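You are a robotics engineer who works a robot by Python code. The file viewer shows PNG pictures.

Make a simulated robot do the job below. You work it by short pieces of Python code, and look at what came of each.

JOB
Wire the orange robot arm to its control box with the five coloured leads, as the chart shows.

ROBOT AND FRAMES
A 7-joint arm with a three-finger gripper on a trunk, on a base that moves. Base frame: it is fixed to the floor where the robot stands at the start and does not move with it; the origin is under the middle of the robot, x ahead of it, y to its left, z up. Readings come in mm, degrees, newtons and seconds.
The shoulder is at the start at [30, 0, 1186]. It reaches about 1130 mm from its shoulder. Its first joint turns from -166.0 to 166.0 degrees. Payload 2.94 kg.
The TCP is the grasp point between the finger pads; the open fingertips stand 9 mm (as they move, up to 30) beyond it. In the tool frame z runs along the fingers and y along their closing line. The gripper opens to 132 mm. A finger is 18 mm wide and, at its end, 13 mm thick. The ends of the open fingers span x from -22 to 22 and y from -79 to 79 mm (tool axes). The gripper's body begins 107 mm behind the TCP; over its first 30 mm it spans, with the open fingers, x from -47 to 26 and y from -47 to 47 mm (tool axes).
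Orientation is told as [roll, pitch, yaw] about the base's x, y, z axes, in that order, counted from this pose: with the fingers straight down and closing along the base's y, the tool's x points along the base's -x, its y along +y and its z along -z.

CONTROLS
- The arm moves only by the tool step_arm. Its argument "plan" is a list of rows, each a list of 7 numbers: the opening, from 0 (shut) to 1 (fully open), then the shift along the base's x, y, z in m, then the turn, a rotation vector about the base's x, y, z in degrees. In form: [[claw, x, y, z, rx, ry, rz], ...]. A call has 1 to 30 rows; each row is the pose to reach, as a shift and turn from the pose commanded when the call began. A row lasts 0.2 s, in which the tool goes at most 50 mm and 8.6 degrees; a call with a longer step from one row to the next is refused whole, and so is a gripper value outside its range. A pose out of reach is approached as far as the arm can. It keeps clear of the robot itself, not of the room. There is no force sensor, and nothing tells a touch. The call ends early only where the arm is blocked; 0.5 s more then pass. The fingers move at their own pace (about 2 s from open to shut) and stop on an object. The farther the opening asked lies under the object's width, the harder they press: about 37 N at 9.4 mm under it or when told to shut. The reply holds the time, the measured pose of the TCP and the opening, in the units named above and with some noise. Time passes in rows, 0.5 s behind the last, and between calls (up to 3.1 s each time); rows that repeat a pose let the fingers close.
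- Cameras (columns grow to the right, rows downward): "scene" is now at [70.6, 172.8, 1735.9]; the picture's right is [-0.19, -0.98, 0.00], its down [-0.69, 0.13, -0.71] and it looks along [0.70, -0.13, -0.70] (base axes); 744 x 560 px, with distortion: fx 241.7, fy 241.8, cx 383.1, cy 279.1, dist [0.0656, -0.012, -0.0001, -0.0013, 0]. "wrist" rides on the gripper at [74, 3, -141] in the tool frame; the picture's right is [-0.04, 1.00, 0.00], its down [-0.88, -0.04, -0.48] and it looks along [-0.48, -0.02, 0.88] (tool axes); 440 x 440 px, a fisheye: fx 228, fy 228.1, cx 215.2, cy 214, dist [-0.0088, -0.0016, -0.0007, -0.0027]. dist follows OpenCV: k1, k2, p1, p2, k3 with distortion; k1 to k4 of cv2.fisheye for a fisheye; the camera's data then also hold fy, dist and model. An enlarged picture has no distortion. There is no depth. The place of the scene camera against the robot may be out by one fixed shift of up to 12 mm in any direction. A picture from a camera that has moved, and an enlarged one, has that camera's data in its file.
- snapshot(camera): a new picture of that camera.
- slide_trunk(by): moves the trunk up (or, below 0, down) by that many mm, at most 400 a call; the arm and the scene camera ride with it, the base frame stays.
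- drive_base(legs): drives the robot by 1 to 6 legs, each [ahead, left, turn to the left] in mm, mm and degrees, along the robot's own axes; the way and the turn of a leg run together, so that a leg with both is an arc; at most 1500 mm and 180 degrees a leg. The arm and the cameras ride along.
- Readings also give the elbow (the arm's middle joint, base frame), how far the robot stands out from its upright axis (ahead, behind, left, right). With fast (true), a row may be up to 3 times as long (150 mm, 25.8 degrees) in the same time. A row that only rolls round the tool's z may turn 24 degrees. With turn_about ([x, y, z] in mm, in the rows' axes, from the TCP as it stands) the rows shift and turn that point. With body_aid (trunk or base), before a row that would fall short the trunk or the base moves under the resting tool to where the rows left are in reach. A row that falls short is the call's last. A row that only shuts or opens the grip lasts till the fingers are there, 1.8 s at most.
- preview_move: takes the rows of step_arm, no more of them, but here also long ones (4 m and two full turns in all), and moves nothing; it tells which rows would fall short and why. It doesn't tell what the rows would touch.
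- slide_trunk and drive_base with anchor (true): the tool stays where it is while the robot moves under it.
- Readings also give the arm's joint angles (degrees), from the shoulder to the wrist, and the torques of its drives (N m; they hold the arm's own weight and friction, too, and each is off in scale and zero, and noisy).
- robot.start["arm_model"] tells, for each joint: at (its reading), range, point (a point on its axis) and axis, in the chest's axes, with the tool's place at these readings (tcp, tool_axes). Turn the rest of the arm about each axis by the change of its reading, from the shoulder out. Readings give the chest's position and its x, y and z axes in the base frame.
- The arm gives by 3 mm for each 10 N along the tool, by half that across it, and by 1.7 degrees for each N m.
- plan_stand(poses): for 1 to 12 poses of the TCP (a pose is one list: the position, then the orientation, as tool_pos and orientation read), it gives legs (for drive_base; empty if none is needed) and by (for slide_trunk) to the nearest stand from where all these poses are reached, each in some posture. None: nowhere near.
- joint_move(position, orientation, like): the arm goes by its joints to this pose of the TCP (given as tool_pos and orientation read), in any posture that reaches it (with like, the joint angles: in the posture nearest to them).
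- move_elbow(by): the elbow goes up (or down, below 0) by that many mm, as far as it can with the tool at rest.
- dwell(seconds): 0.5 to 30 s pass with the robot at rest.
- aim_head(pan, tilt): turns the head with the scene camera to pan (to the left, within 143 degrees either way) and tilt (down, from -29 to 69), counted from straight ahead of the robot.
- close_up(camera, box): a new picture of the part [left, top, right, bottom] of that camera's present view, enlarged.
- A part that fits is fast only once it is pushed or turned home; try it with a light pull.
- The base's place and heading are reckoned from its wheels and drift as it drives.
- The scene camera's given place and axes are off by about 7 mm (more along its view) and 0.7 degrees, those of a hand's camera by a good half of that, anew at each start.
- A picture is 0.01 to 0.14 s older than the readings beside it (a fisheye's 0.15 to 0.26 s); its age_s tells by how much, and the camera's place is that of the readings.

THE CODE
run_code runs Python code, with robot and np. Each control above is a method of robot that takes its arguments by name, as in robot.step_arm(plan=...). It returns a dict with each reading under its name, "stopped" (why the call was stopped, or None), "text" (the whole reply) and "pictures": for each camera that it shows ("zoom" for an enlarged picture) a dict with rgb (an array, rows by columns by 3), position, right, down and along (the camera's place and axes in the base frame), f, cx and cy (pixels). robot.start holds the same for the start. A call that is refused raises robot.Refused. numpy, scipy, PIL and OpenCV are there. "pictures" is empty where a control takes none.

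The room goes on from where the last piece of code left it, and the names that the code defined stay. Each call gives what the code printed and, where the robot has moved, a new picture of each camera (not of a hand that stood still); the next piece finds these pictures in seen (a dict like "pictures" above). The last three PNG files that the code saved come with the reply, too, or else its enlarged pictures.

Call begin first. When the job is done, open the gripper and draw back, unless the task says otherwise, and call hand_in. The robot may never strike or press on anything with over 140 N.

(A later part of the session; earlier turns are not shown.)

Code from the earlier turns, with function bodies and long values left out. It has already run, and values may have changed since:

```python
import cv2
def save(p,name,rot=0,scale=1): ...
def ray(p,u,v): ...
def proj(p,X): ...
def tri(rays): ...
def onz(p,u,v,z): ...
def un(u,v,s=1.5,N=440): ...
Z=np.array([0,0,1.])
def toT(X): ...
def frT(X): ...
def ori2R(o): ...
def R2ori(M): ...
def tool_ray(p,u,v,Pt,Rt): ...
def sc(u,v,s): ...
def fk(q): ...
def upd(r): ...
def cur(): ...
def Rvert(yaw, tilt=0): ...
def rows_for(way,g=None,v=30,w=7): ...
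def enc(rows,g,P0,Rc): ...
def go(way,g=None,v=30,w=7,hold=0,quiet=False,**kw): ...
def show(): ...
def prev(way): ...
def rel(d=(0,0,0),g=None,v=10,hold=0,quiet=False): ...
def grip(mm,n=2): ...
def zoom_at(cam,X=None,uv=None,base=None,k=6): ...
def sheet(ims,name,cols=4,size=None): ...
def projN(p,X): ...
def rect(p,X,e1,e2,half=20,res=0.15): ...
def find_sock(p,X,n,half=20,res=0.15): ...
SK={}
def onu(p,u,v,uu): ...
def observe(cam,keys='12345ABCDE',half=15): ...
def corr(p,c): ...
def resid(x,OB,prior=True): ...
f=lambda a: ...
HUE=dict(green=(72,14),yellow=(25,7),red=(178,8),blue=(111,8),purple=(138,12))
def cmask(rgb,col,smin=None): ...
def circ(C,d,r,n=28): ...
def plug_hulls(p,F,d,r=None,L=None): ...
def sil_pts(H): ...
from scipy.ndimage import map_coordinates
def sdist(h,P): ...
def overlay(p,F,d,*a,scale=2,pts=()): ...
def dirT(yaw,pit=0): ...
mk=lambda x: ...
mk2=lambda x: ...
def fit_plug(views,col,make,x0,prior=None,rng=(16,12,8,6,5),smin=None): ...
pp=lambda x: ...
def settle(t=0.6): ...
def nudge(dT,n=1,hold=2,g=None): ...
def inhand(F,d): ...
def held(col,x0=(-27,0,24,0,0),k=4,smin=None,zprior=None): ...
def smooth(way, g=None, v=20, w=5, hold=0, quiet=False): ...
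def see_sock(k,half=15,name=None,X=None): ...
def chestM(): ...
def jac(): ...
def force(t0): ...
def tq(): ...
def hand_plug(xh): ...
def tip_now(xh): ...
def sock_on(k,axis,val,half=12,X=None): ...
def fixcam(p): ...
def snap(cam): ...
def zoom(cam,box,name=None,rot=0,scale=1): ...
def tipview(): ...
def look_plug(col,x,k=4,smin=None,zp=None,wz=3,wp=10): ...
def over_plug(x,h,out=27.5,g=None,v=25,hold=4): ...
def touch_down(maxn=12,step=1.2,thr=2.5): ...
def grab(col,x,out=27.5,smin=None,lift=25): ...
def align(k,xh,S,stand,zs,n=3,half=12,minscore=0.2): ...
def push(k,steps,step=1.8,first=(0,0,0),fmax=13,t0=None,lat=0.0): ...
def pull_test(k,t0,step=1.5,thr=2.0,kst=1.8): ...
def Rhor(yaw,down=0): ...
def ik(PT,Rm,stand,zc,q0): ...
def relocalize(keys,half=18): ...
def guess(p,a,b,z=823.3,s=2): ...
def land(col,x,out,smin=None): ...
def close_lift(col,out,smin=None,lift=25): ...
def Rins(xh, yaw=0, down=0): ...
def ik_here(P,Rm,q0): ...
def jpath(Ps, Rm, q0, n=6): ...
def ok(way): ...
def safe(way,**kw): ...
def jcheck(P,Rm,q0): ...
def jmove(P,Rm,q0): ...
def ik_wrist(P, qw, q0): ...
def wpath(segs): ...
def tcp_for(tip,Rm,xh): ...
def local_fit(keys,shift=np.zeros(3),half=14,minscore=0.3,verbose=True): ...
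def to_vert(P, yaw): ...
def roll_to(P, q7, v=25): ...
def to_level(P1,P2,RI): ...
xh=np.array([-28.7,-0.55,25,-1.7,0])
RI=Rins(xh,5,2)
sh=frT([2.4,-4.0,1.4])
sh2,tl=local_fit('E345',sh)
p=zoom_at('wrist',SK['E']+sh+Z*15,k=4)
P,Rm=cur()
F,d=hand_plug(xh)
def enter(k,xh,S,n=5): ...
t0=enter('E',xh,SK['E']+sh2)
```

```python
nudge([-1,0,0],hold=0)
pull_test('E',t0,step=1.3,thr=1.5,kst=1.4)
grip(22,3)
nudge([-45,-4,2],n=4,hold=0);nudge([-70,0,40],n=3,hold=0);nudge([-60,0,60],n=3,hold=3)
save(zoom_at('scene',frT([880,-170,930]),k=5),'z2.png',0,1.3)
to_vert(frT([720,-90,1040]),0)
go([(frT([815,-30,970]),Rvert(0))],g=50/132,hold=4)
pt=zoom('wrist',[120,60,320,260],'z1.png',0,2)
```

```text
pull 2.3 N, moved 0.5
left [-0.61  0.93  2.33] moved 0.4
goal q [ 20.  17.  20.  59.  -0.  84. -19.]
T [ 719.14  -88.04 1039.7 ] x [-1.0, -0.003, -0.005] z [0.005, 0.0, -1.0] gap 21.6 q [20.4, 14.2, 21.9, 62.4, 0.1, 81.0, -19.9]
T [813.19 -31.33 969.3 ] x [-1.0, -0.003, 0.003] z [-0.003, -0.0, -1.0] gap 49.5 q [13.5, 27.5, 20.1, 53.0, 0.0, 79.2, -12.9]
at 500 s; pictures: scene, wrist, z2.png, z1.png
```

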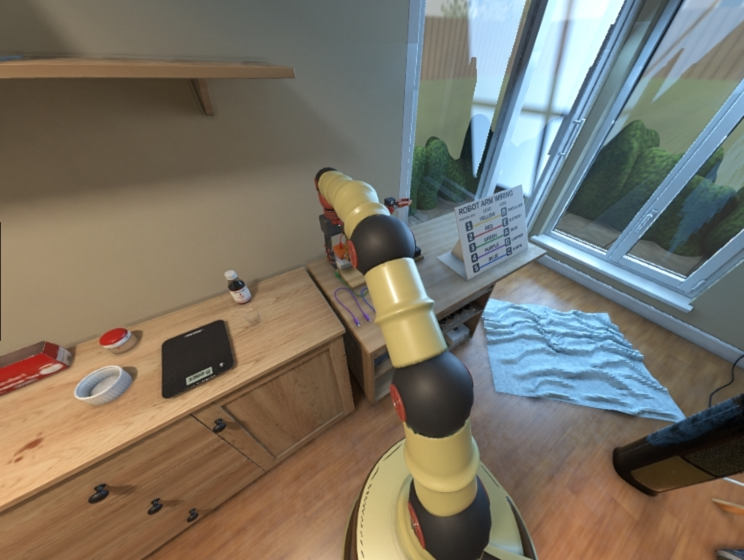

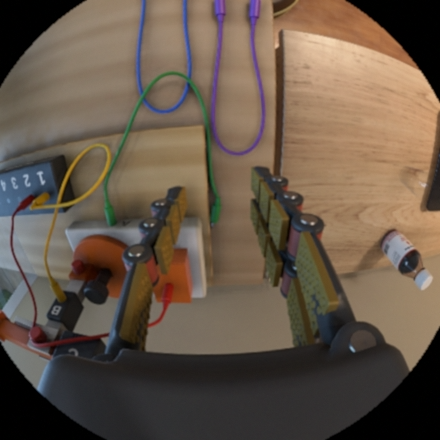

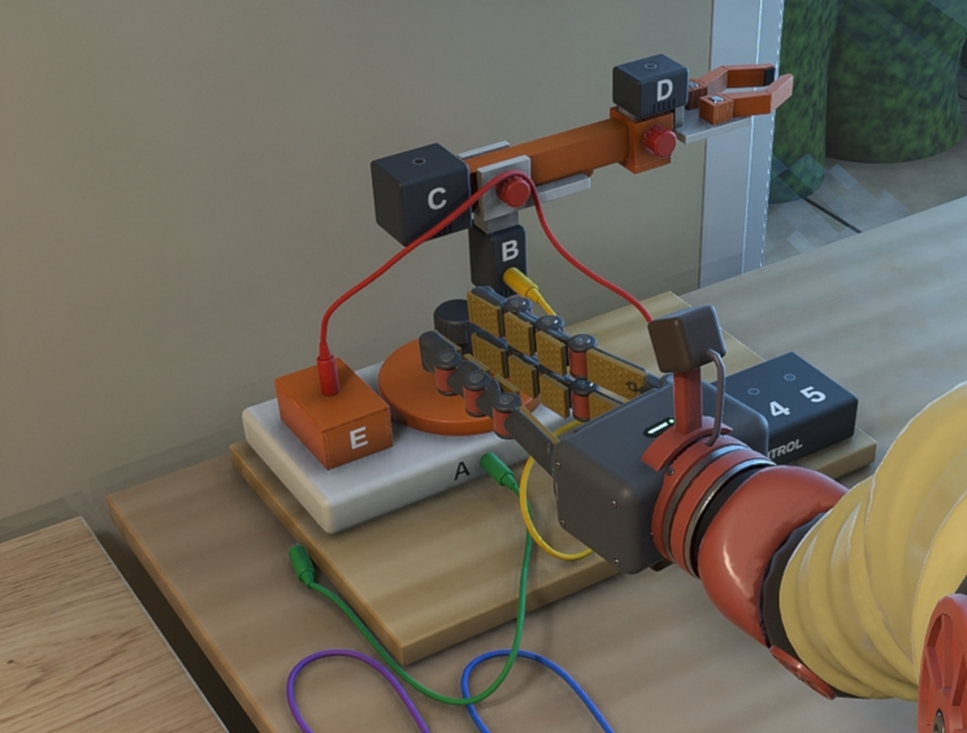

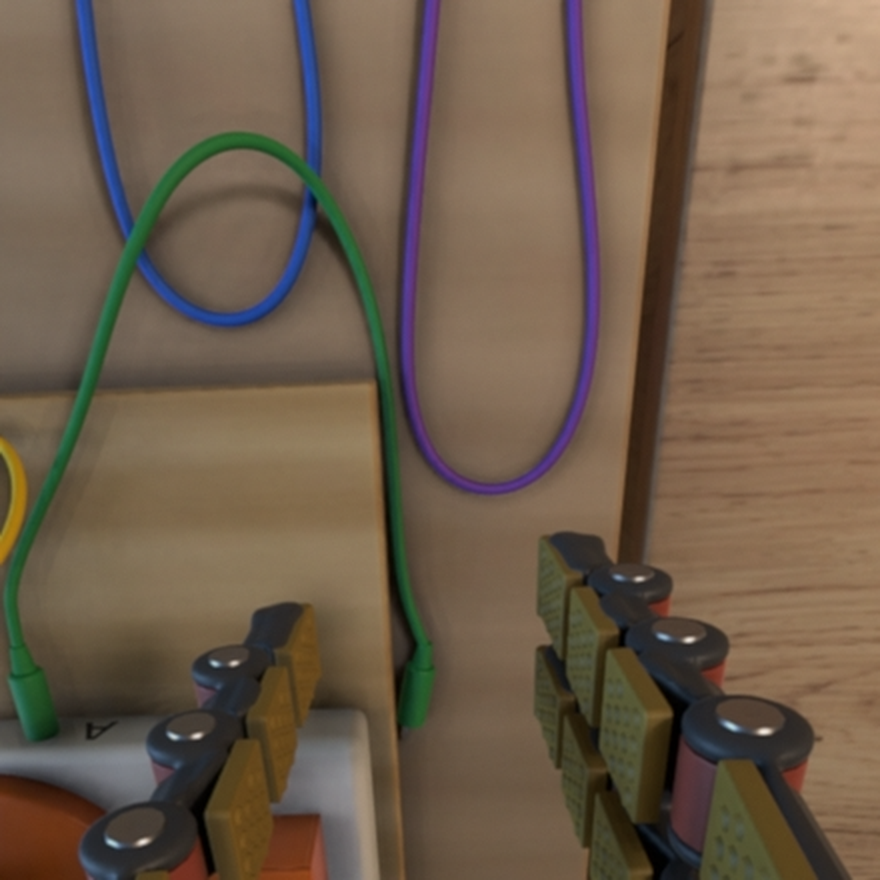

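```python
go([(frT([760,-110,930]),Rvert(60))],g=50/132,hold=4)
pt2=zoom('wrist',[130,120,310,300],'z1.png',0,2)
def skel(p,col,smin=None):
    m=(cmask(p['rgb'],col,smin)>.5).astype(np.uint8);return cv2.distanceTransform(1-m,cv2.DIST_L2,3)-cv2.distanceTransform(m,cv2.DIST_L2,3)
D2=skel(pt2,'green')
for a in [(240,140),(290,160),(325,200),(350,250),(372,310),(385,380),(393,450),(402,560)]:
    zs=np.arange(815,860,.5);X=[onz(pt,*sc(*a,2),z) for z in zs];uv=np.array([proj(pt2,q) for q in X])
    dd=map_coordinates(D2,[uv[:,1],uv[:,0]],order=1,mode='nearest');i=np.argmin(dd);print(a,toT(X[i]),round(dd[i],1))
```

```text
T [ 760.09 -110.9   929.8 ] x [-0.502, -0.865, 0.002] z [-0.002, -0.001, -1.0] gap 49.5 q [21.0, 22.4, 24.6, 60.7, 0.0, 72.2, -80.1]
(240, 140) [705.13 -76.68 841.  ] -2.9
(290, 160) [707.04 -66.63 815.  ] 2.3
(325, 200) [717.78 -56.94 815.  ] 28.4
(350, 250) [733.01 -47.81 853.  ] 46.2
(372, 310) [748.97 -44.17 820.  ] 14.4
(385, 380) [769.98 -41.12 823.5 ] 2.7
(393, 450) [791.03 -39.46 833.  ] 43.3
(402, 560) [832.98 -38.64 822.5 ] 27.1
at 503 s; pictures: scene, wrist, z1.png
```

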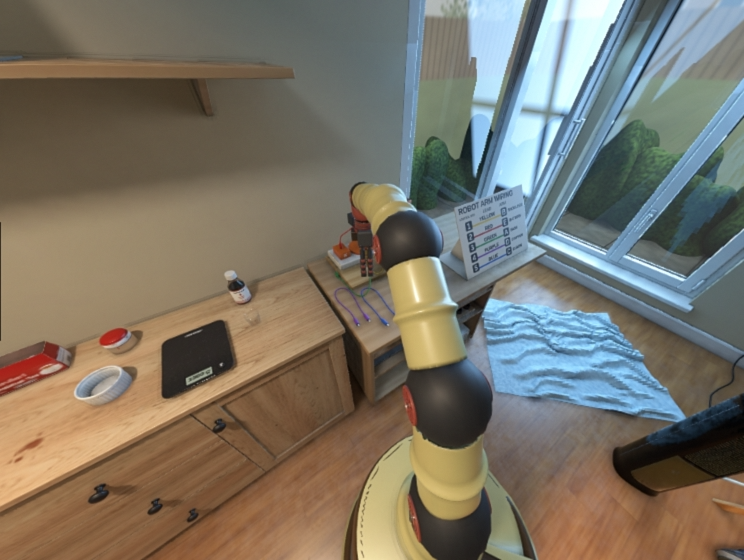

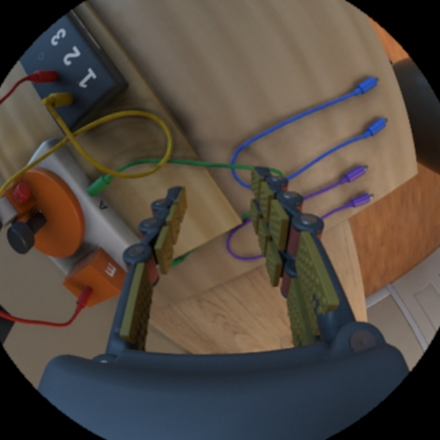

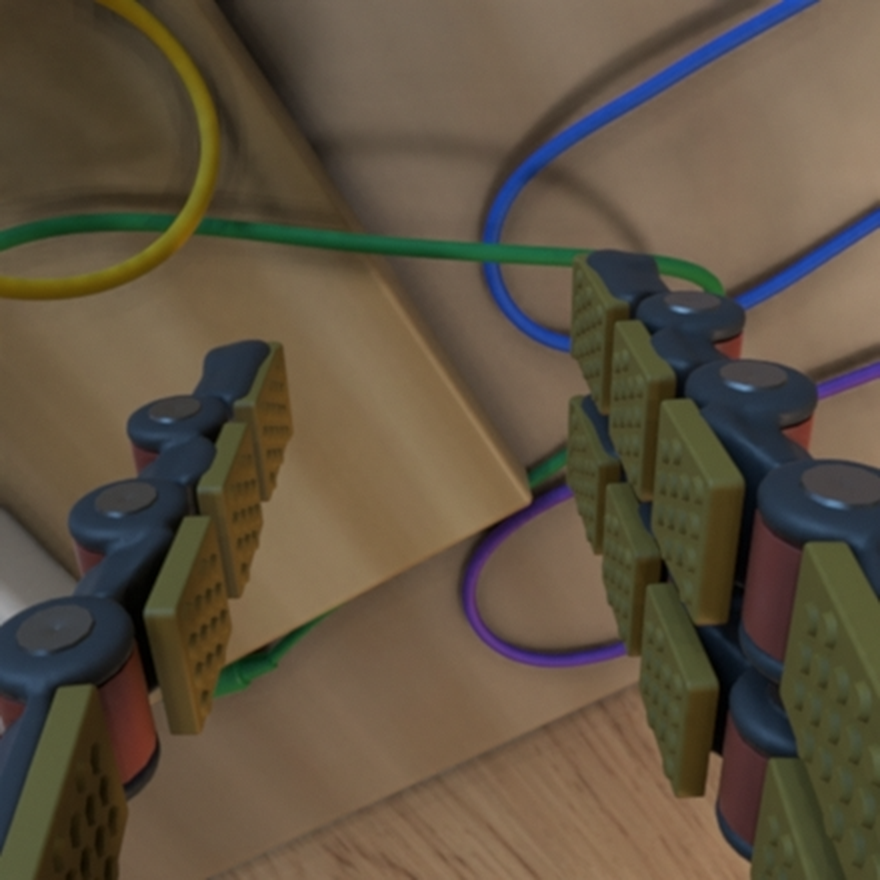

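```python
Pb=onz(pt,*sc(338,222,2),833);print(toT(Pb))
grip(24,2)
go([(np.r_[Pb[:2],900],Rvert(28))],hold=3)
p0=zoom('wrist',[140,110,300,270])
go([(np.r_[Pb[:2],857],Rvert(28))],v=10,hold=4)
p1=zoom('wrist',[140,110,300,270])
sheet([overlay(p0,None,None,pts=[Pb]),overlay(p1,None,None,pts=[Pb])],'z1.png',2)
```

```text
[724.96 -52.05 833.  ]
T [722.05 -50.15 898.4 ] x [-0.884, -0.468, -0.002] z [0.003, -0.002, -1.0] gap 23.6 q [16.9, 13.4, 30.1, 71.8, -0.1, 64.1, -44.0]
T [727.68 -52.79 858.  ] x [-0.883, -0.469, 0.0] z [0.001, -0.002, -1.0] gap 23.6 q [17.0, 15.6, 31.7, 71.8, -0.1, 60.5, -44.2]
at 508 s; pictures: scene, wrist, z1.png
```

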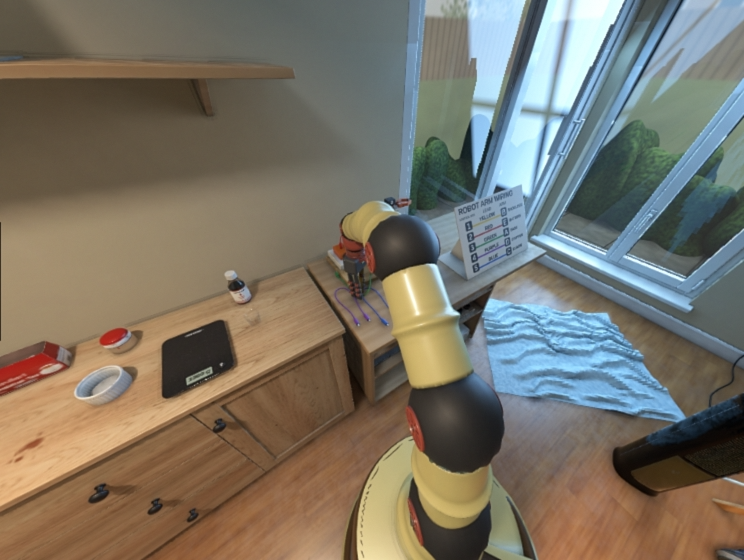

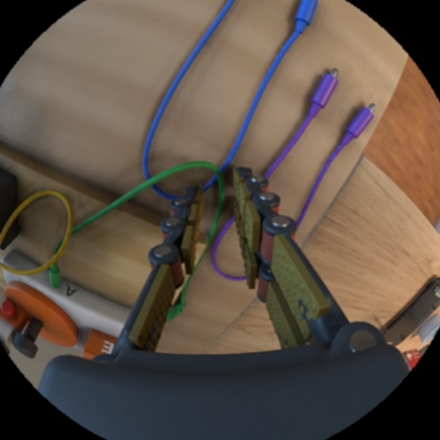

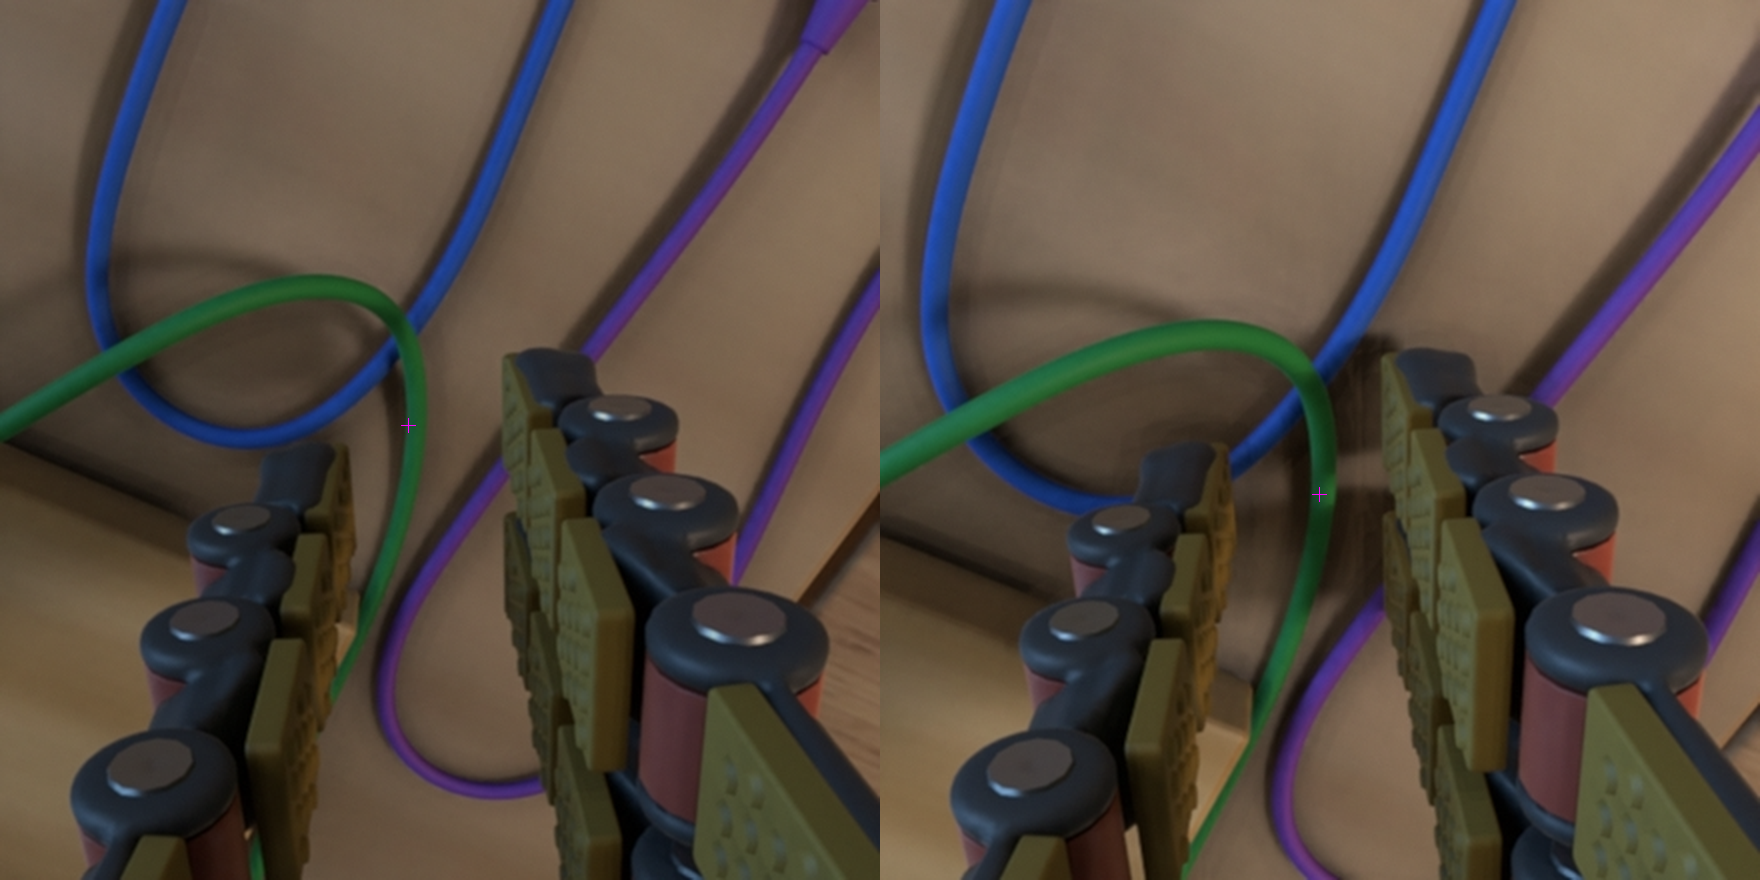

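```python
nudge([-1,0.5,-3.5],hold=2)
r=grip(0,4);print(r['finger_gap'])
nudge([0,0,30],n=4,hold=3);show()
save(zoom('wrist',[110,80,330,300]),'z1.png',0,2)
```

```text
0.3
T [726.67 -53.38 884.9 ] x [-0.883, -0.469, 0.003] z [-0.001, -0.005, -1.0] gap 0.3 q [17.0, 14.7, 30.3, 71.4, -0.1, 63.3, -44.2]
at 511 s; pictures: scene, wrist, z1.png
```

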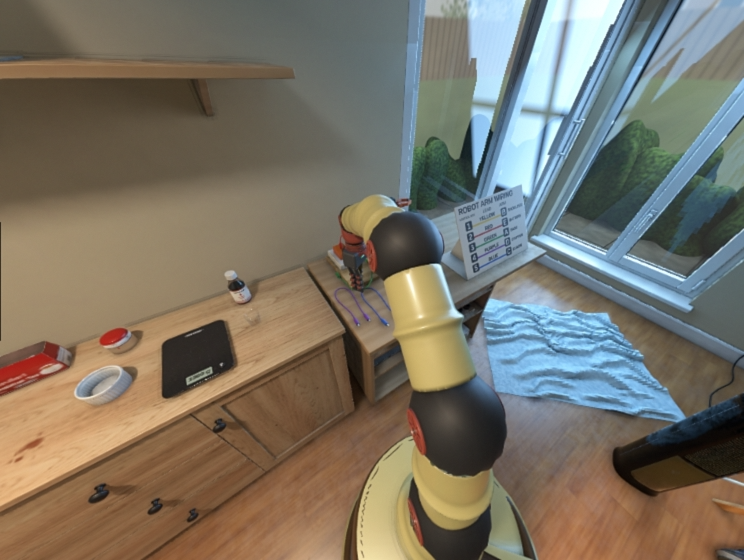

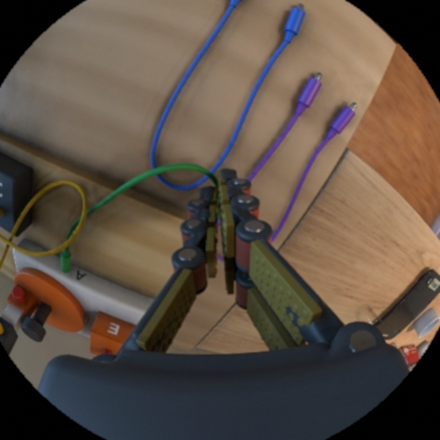

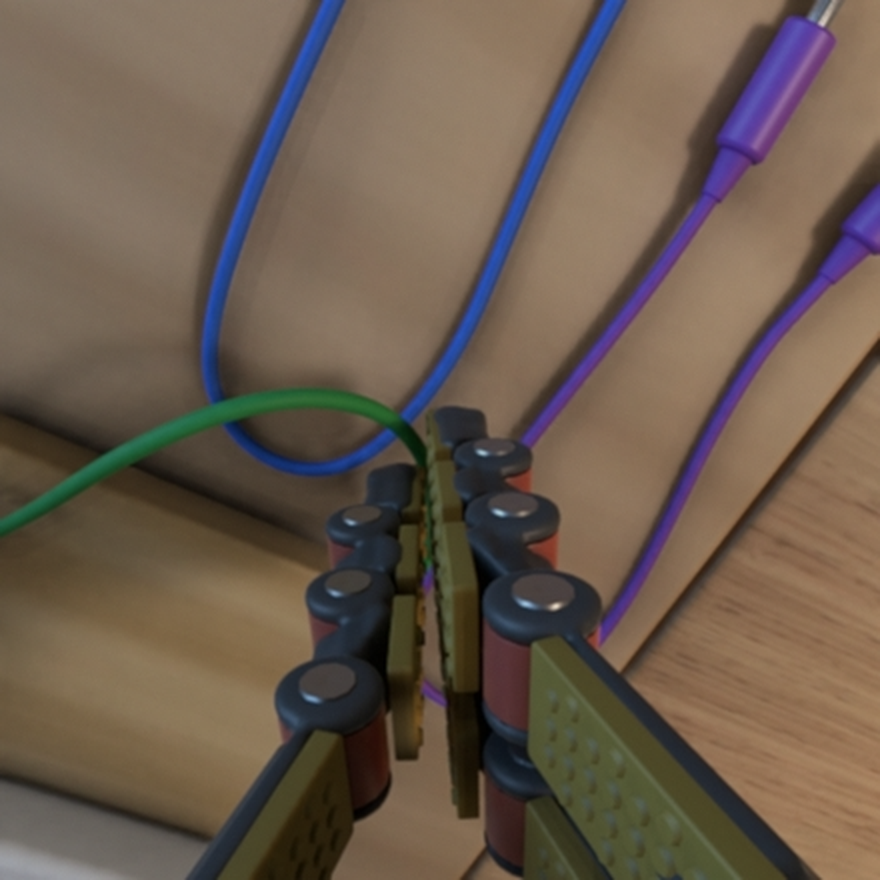

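```python
smooth([(frT([745,-60,960]),Rvert(28)),(frT([785,-80,1035]),Rvert(40))],v=12,hold=4)
save(zoom_at('scene',frT([820,-100,900]),k=5),'z2.png',0,1.3)
```

```text
T [ 785.21  -78.71 1035.3 ] x [-0.768, -0.64, -0.005] z [0.002, 0.006, -1.0] gap 0.3 q [18.0, 26.2, 16.0, 51.9, 0.4, 85.5, -57.1]
at 516 s; pictures: scene, wrist, z2.png
```

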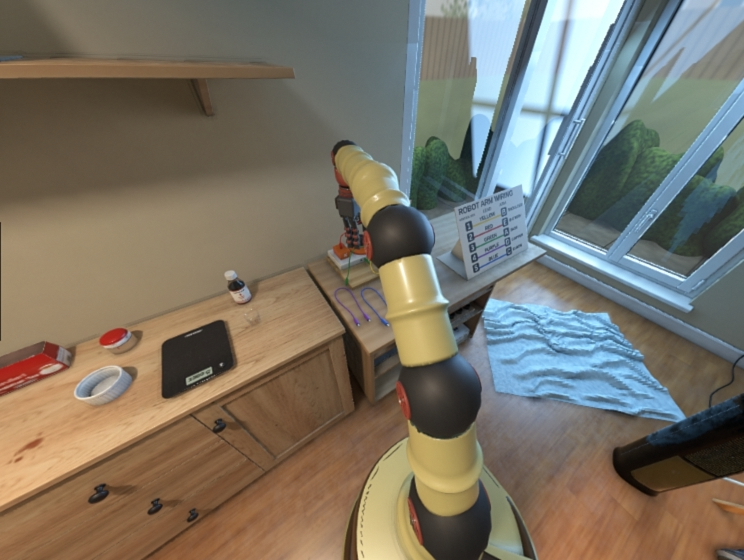

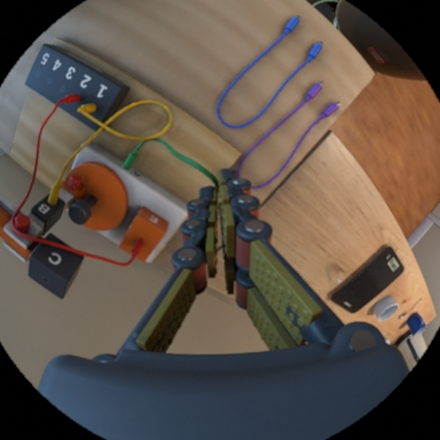

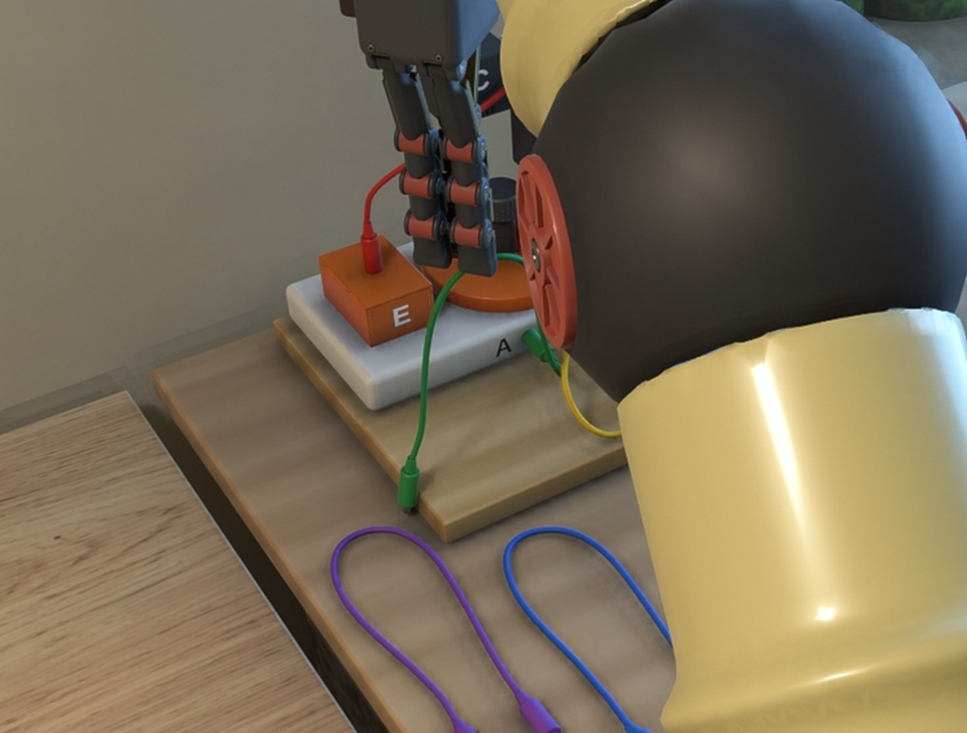

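```python
smooth([(frT([795,-90,1058]),Rvert(40)),(frT([830,-115,1062]),Rvert(35))],v=8,hold=6)
ps=zoom_at('scene',frT([820,-100,900]),k=5);save(ps,'z2.png',0,1.3)
save(zoom('wrist',[110,80,330,300]),'z1.png',0,2)
```

```text
T [ 829.82 -113.39 1063.  ] x [-0.817, -0.576, 0.003] z [-0.006, 0.002, -1.0] gap 0.3 q [19.4, 42.3, 6.0, 34.2, 0.1, 97.4, -53.7]
at 521 s; pictures: scene, wrist, z2.png, z1.png
```

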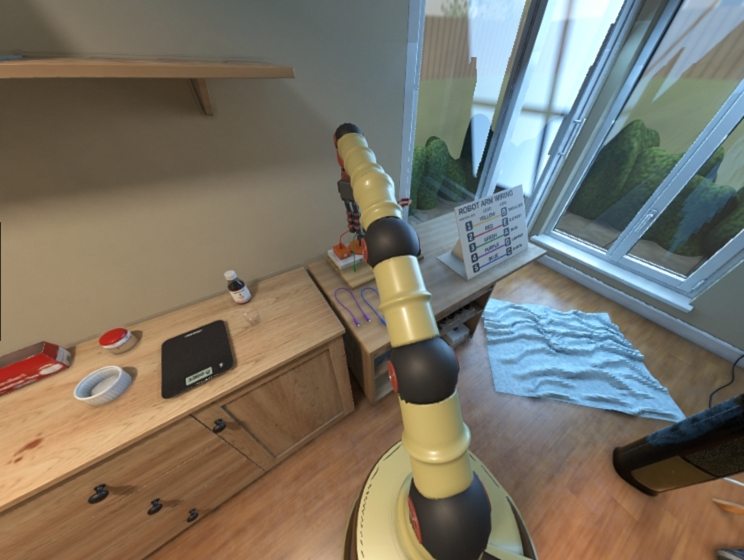

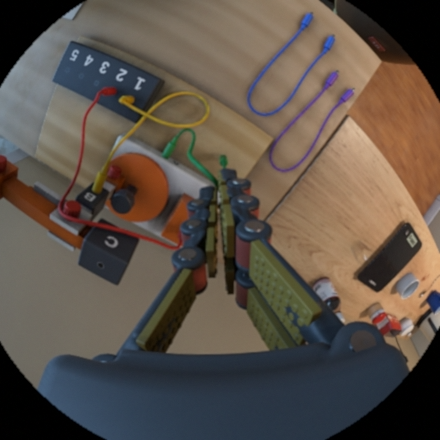

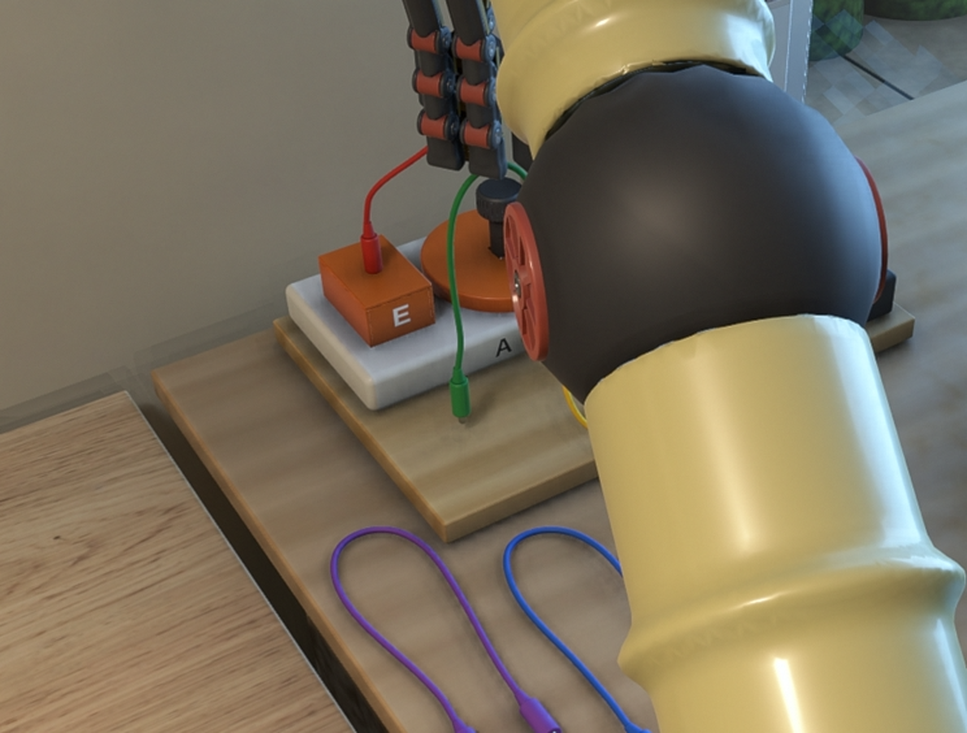

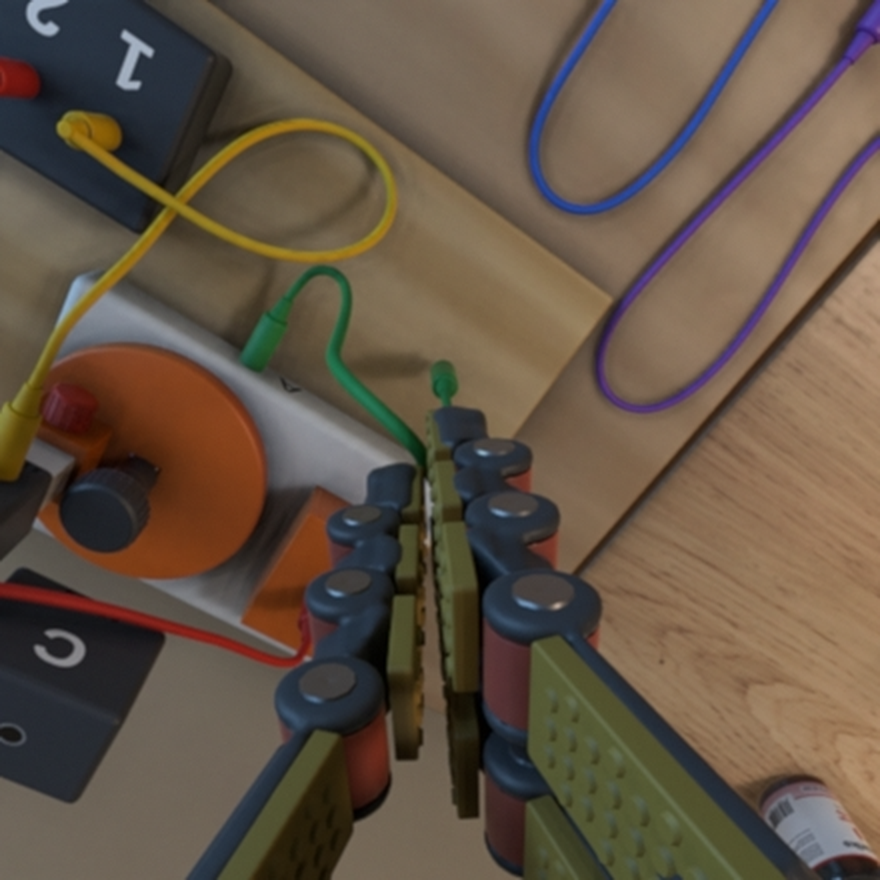

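```python
smooth([(frT([838,-113,1060]),Rvert(35))],v=5,hold=5,quiet=True)
smooth([(frT([832,-112,1040]),Rvert(35)),(frT([790,-105,1010]),Rvert(35)),(frT([735,-100,940]),Rvert(35)),(frT([700,-95,875]),Rvert(35))],v=10,hold=2)
grip(24,3)
go([(frT([700,-95,940]),Rvert(35)),(frT([790,-90,950]),Rvert(0))],g=40/132,hold=4)
pt=zoom('wrist',[130,90,310,270],'z1.png',0,2)
```

```text
T [701.26 -95.44 874.8 ] x [-0.817, -0.576, -0.002] z [0.003, -0.002, -1.0] gap 0.3 q [21.5, 13.5, 30.5, 73.8, 0.0, 61.8, -55.8]
T [786.86 -90.23 948.3 ] x [-1.0, 0.0, -0.002] z [0.002, 0.003, -1.0] gap 40.4 q [18.7, 26.2, 20.4, 56.9, 0.2, 76.2, -17.9]
at 534 s; pictures: scene, wrist, z1.png
```

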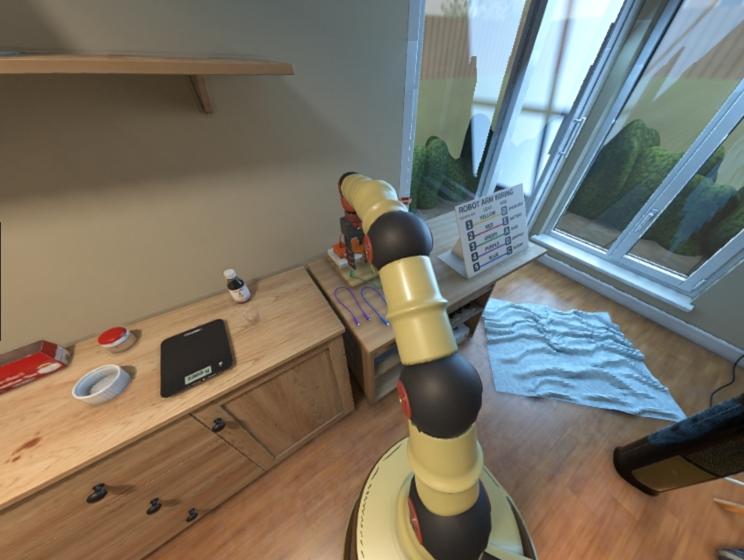

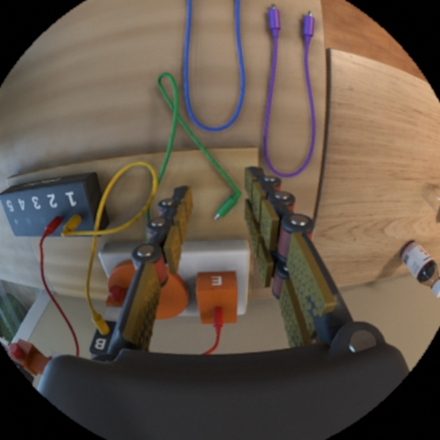

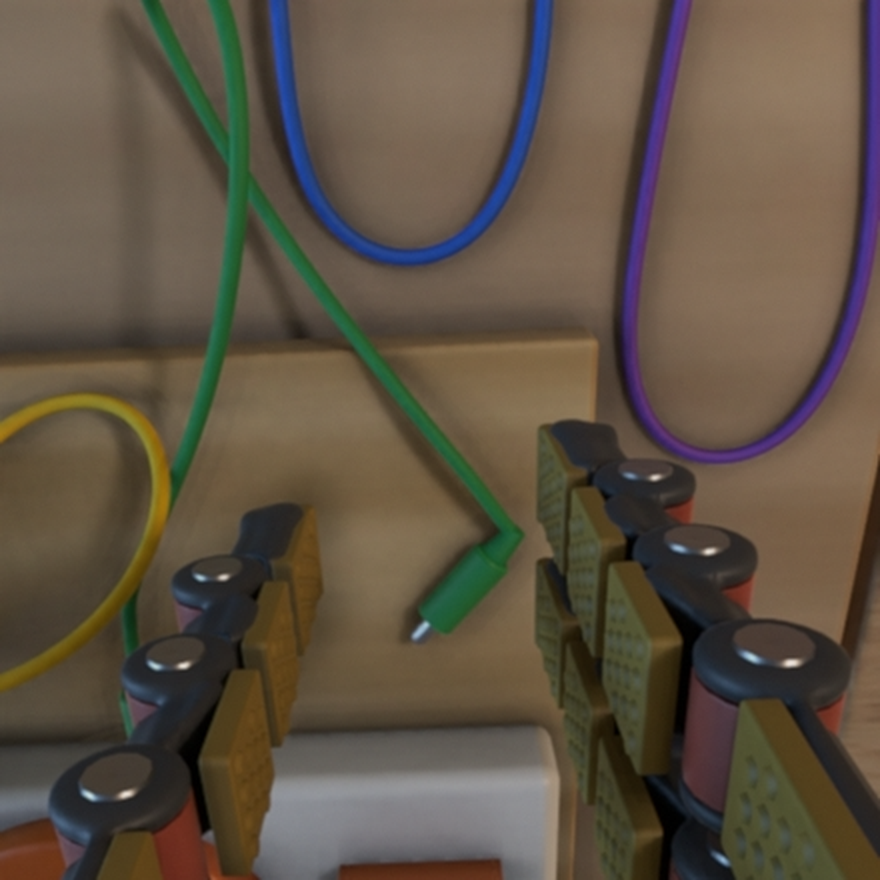

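```python
x=guess(pt,(436,622),(491,559),z=845);print(x)
grip(24,2)
over_plug(x,62,out=19)
x,p=look_plug('green',x,wz=0.5);overlay(p,*mk(x)).save('z1.png');show()
```

```text
[843.37 -88.   845.   -39.83   0.  ]
plug [846.65 -90.75 834.19 -41.79   0.04] 1.18 [169]
T [831.44 -75.15 905.1 ] x [-0.768, 0.64, -0.003] z [-0.003, -0.009, -1.0] gap 24.4 q [16.3, 34.0, 18.9, 51.2, -0.5, 75.6, 24.3]
at 537 s; pictures: scene, wrist, z1.png
```

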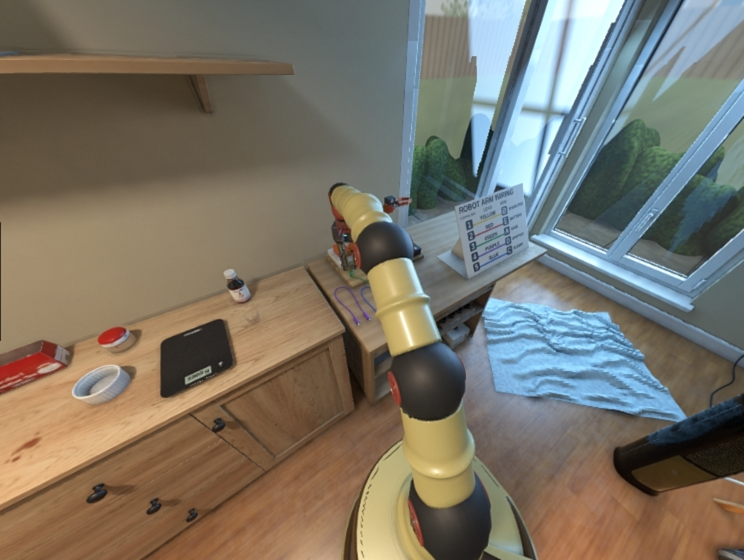

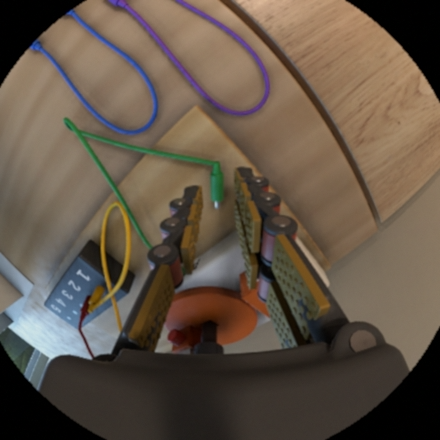

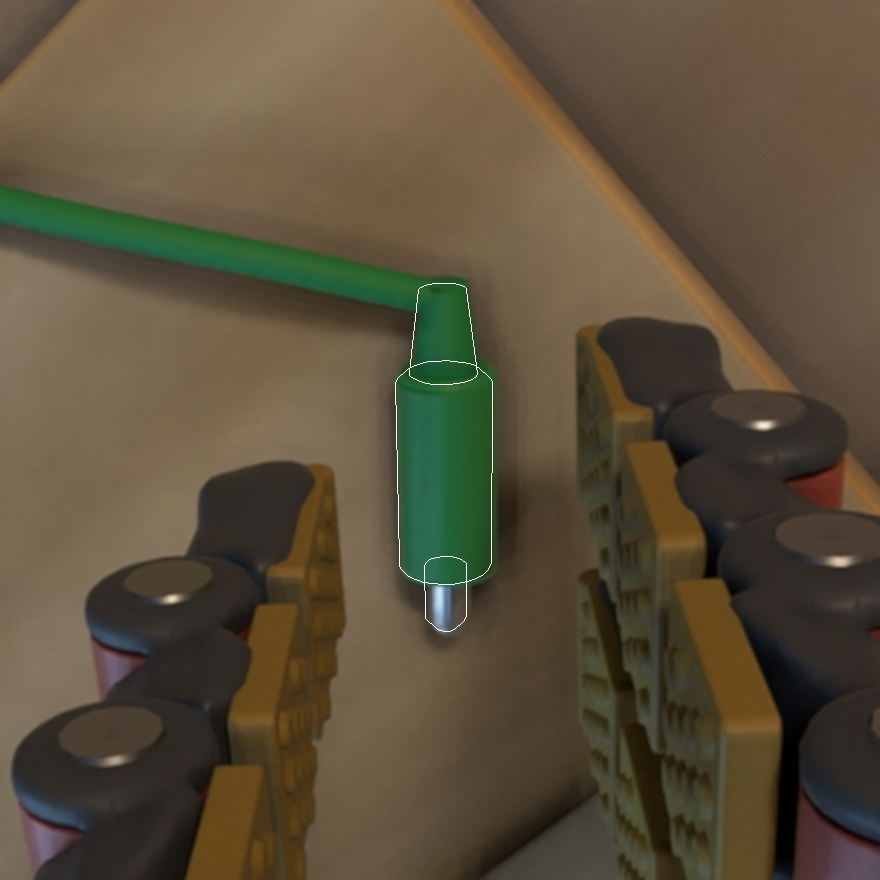

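```python
x=guess(p,(446,572),(445,375),z=844);print(x)
x,p=look_plug('green',x,zp=844,wz=20,smin=60)
over_plug(x,33,out=20,v=12)
x,p=look_plug('green',x,zp=844,wz=20,smin=60)
Fh,dh=inhand(*mk(x));e=toT(cur()[1]@np.array([Fh[0]+20,Fh[1]+.3,0]));print(Fh,e)
nudge([e[0],e[1],-1],hold=2)
Fz=touch_down(maxn=14);nudge([0,0,Fz*0.3],hold=1)
x,p=look_plug('green',x,wz=1,smin=60);print(inhand(*mk(x)));overlay(p,*mk(x)).save('z1.png');show()
```

```text
[843.95 -88.27 844.   -42.     0.  ]
plug [843.91 -88.14 843.89 -41.28  -0.02] 2.0 [177]
plug [844.86 -89.31 843.9  -40.44  -0.02] 1.24 [164]
[-20.92   0.66  35.93] [1.32 0.11 0.  ]
touch 9 [829.46 -75.43 869.6 ] 4.9
plug [847.07 -90.96 838.15 -42.18   0.11] 1.56 [199]
(array([-23.53,  -0.34,  31.36]), array([-1.  , -0.01, -0.01]))
T [829.65 -75.3  869.6 ] x [-0.75, 0.661, 0.003] z [-0.0, 0.005, -1.0] gap 24.4 q [16.7, 34.0, 21.1, 53.3, 0.4, 71.4, 25.3]
at 545 s; pictures: scene, wrist, z1.png
```

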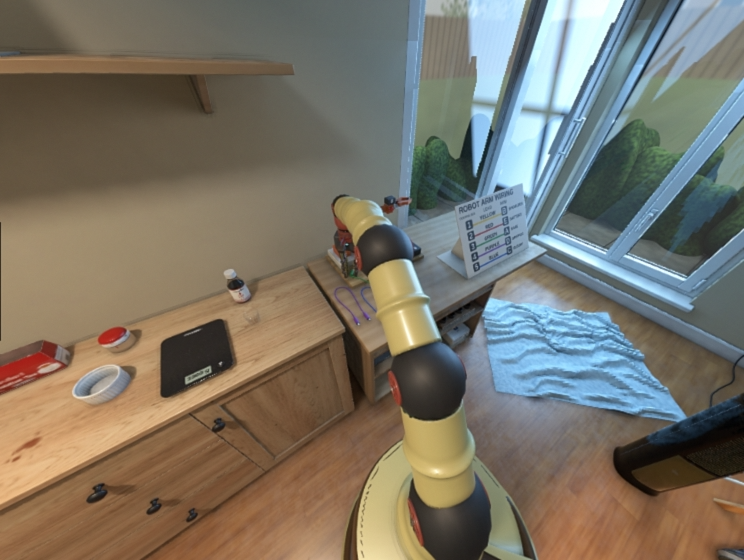

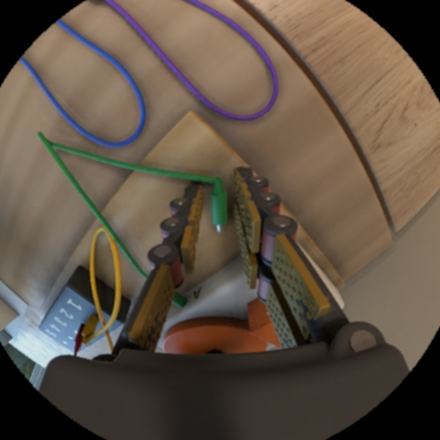

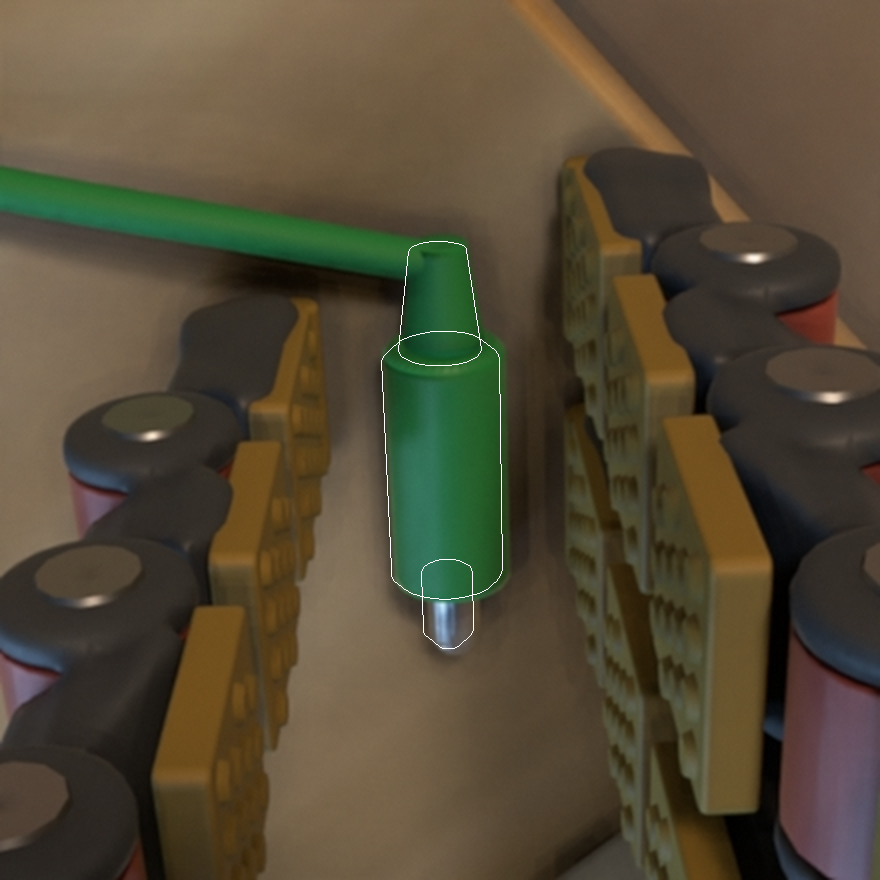

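```python
HUE['green']=(66,26)
r=grip(3,3);print(r['finger_gap'])
nudge([0,0,5],hold=0)
smooth([(frT([822,-90,875]),Rvert(22))],v=8,w=7,hold=2)
Fz=touch_down();nudge([0,0,Fz*0.3],hold=1)
grip(22,3)
P,Rm=cur();F=toT(P+Rm@np.array([-20,0,24.5]));x=np.array([*F,22,0])
x,p=look_plug('green',x,wz=20,smin=70);Fh,dh=inhand(*mk(x));print(Fh,dh)
overlay(p,*mk(x)).save('z2.png')
assert abs(Fh[1])<4 and abs(dh[1])<0.2
nudge(toT(Rm@np.array([Fh[0]+26,Fh[1]+.4,0])),n=3,hold=2)
xh=close_lift('green',27,70)
```

```text
11.2
T [822.13 -88.97 874.4 ] x [-0.927, -0.375, 0.005] z [-0.006, -0.0, -1.0] gap 11.2 q [17.7, 33.7, 20.6, 53.7, 0.0, 72.0, -39.1]
touch 7 [822.67 -89.04 869.2 ] 4.1
plug [841.31 -79.04 843.99  23.97   0.01] 0.63 [209]
[-20.51   3.94  24.55] [-1.    0.03 -0.  ]
gap 10.7
gap 10.7
held [-25.9   -0.39  25.09  -1.1    1.02] 1.29 [188]
at 561 s; pictures: scene, wrist, z2.png, z1.png
```

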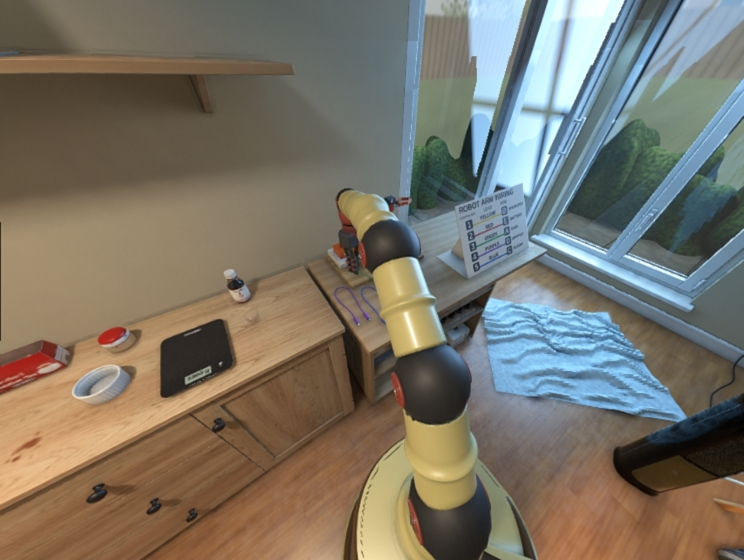

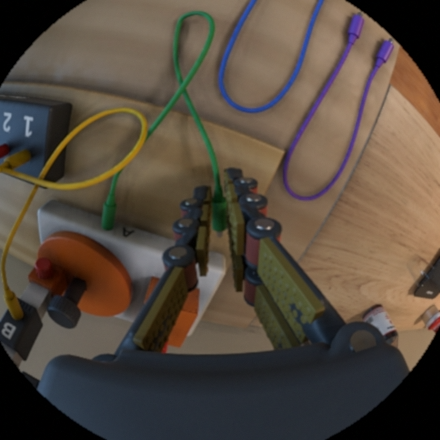

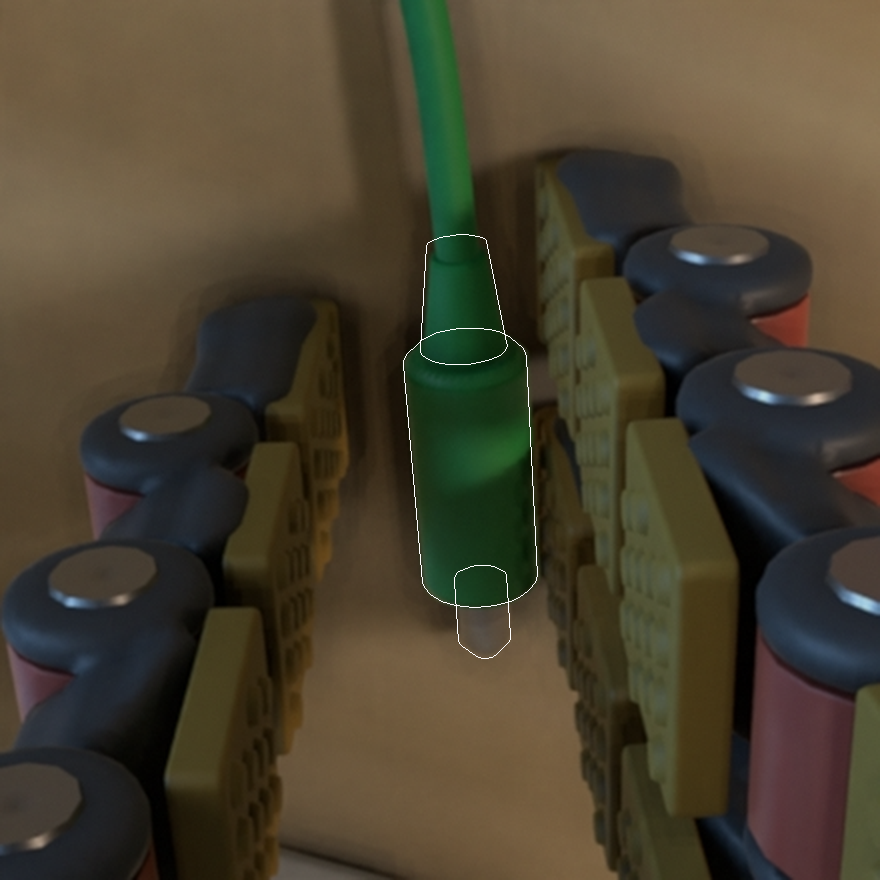

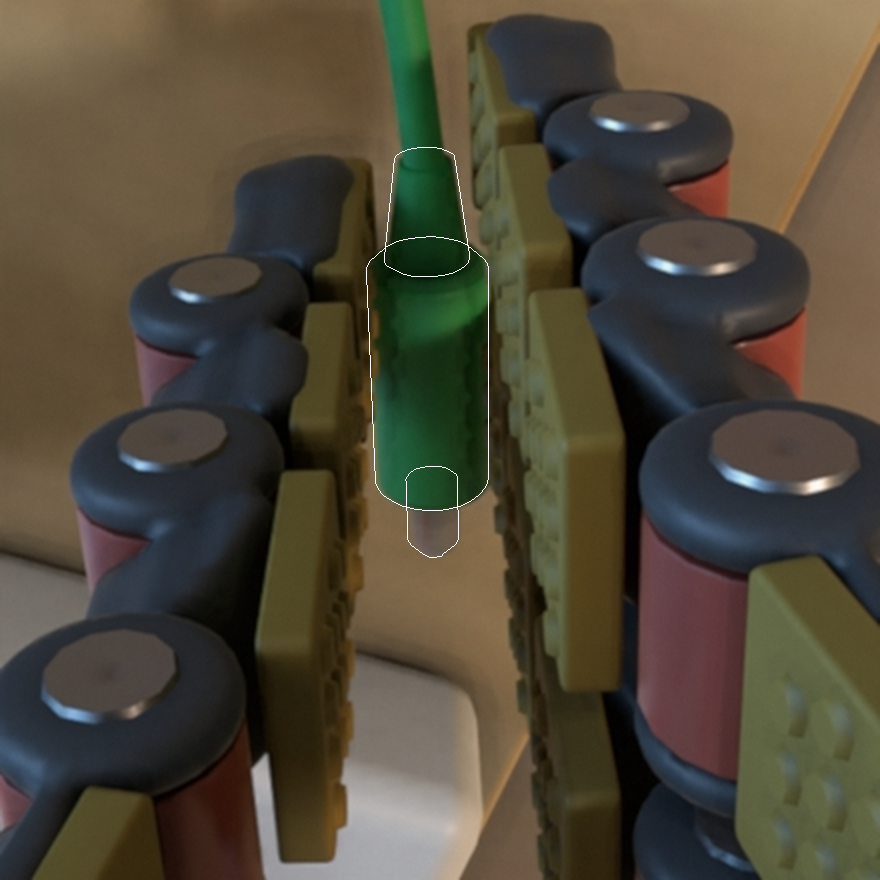

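```python
xh[4]=0;RI=Rins(xh,0,2.5)
smooth([(frT([790,-100,960]),Rvert(25)),(frT([730,-140,1030]),Rvert(40))],v=18,w=6,quiet=True)
roll_to(frT([700,-200,1030]),-150)
to_level(frT([715,-260,1020]),frT([735,-300,990]),RI)
save(zoom_at('scene',frT([800,-230,920]),k=5),'z2.png',0,1.3)
```

```text
T [ 699.75 -199.48 1030.7 ] x [0.515, -0.857, -0.002] z [0.004, 0.004, -1.0] gap 11.0 q [30.1, 20.7, 16.9, 59.6, 0.3, 82.4, -150.4]
goal q [  51.   16.   31.   93.  -59.  -64. -148.] 7.628253808437496e-13
T [ 735.   -302.05  990.3 ] x [0.04, 0.018, 0.999] z [0.999, -0.0, -0.04] gap 11.0 q [51.3, 5.4, 48.1, 80.6, -61.6, -61.2, -141.9]
at 575 s; pictures: scene, wrist, z2.png
```

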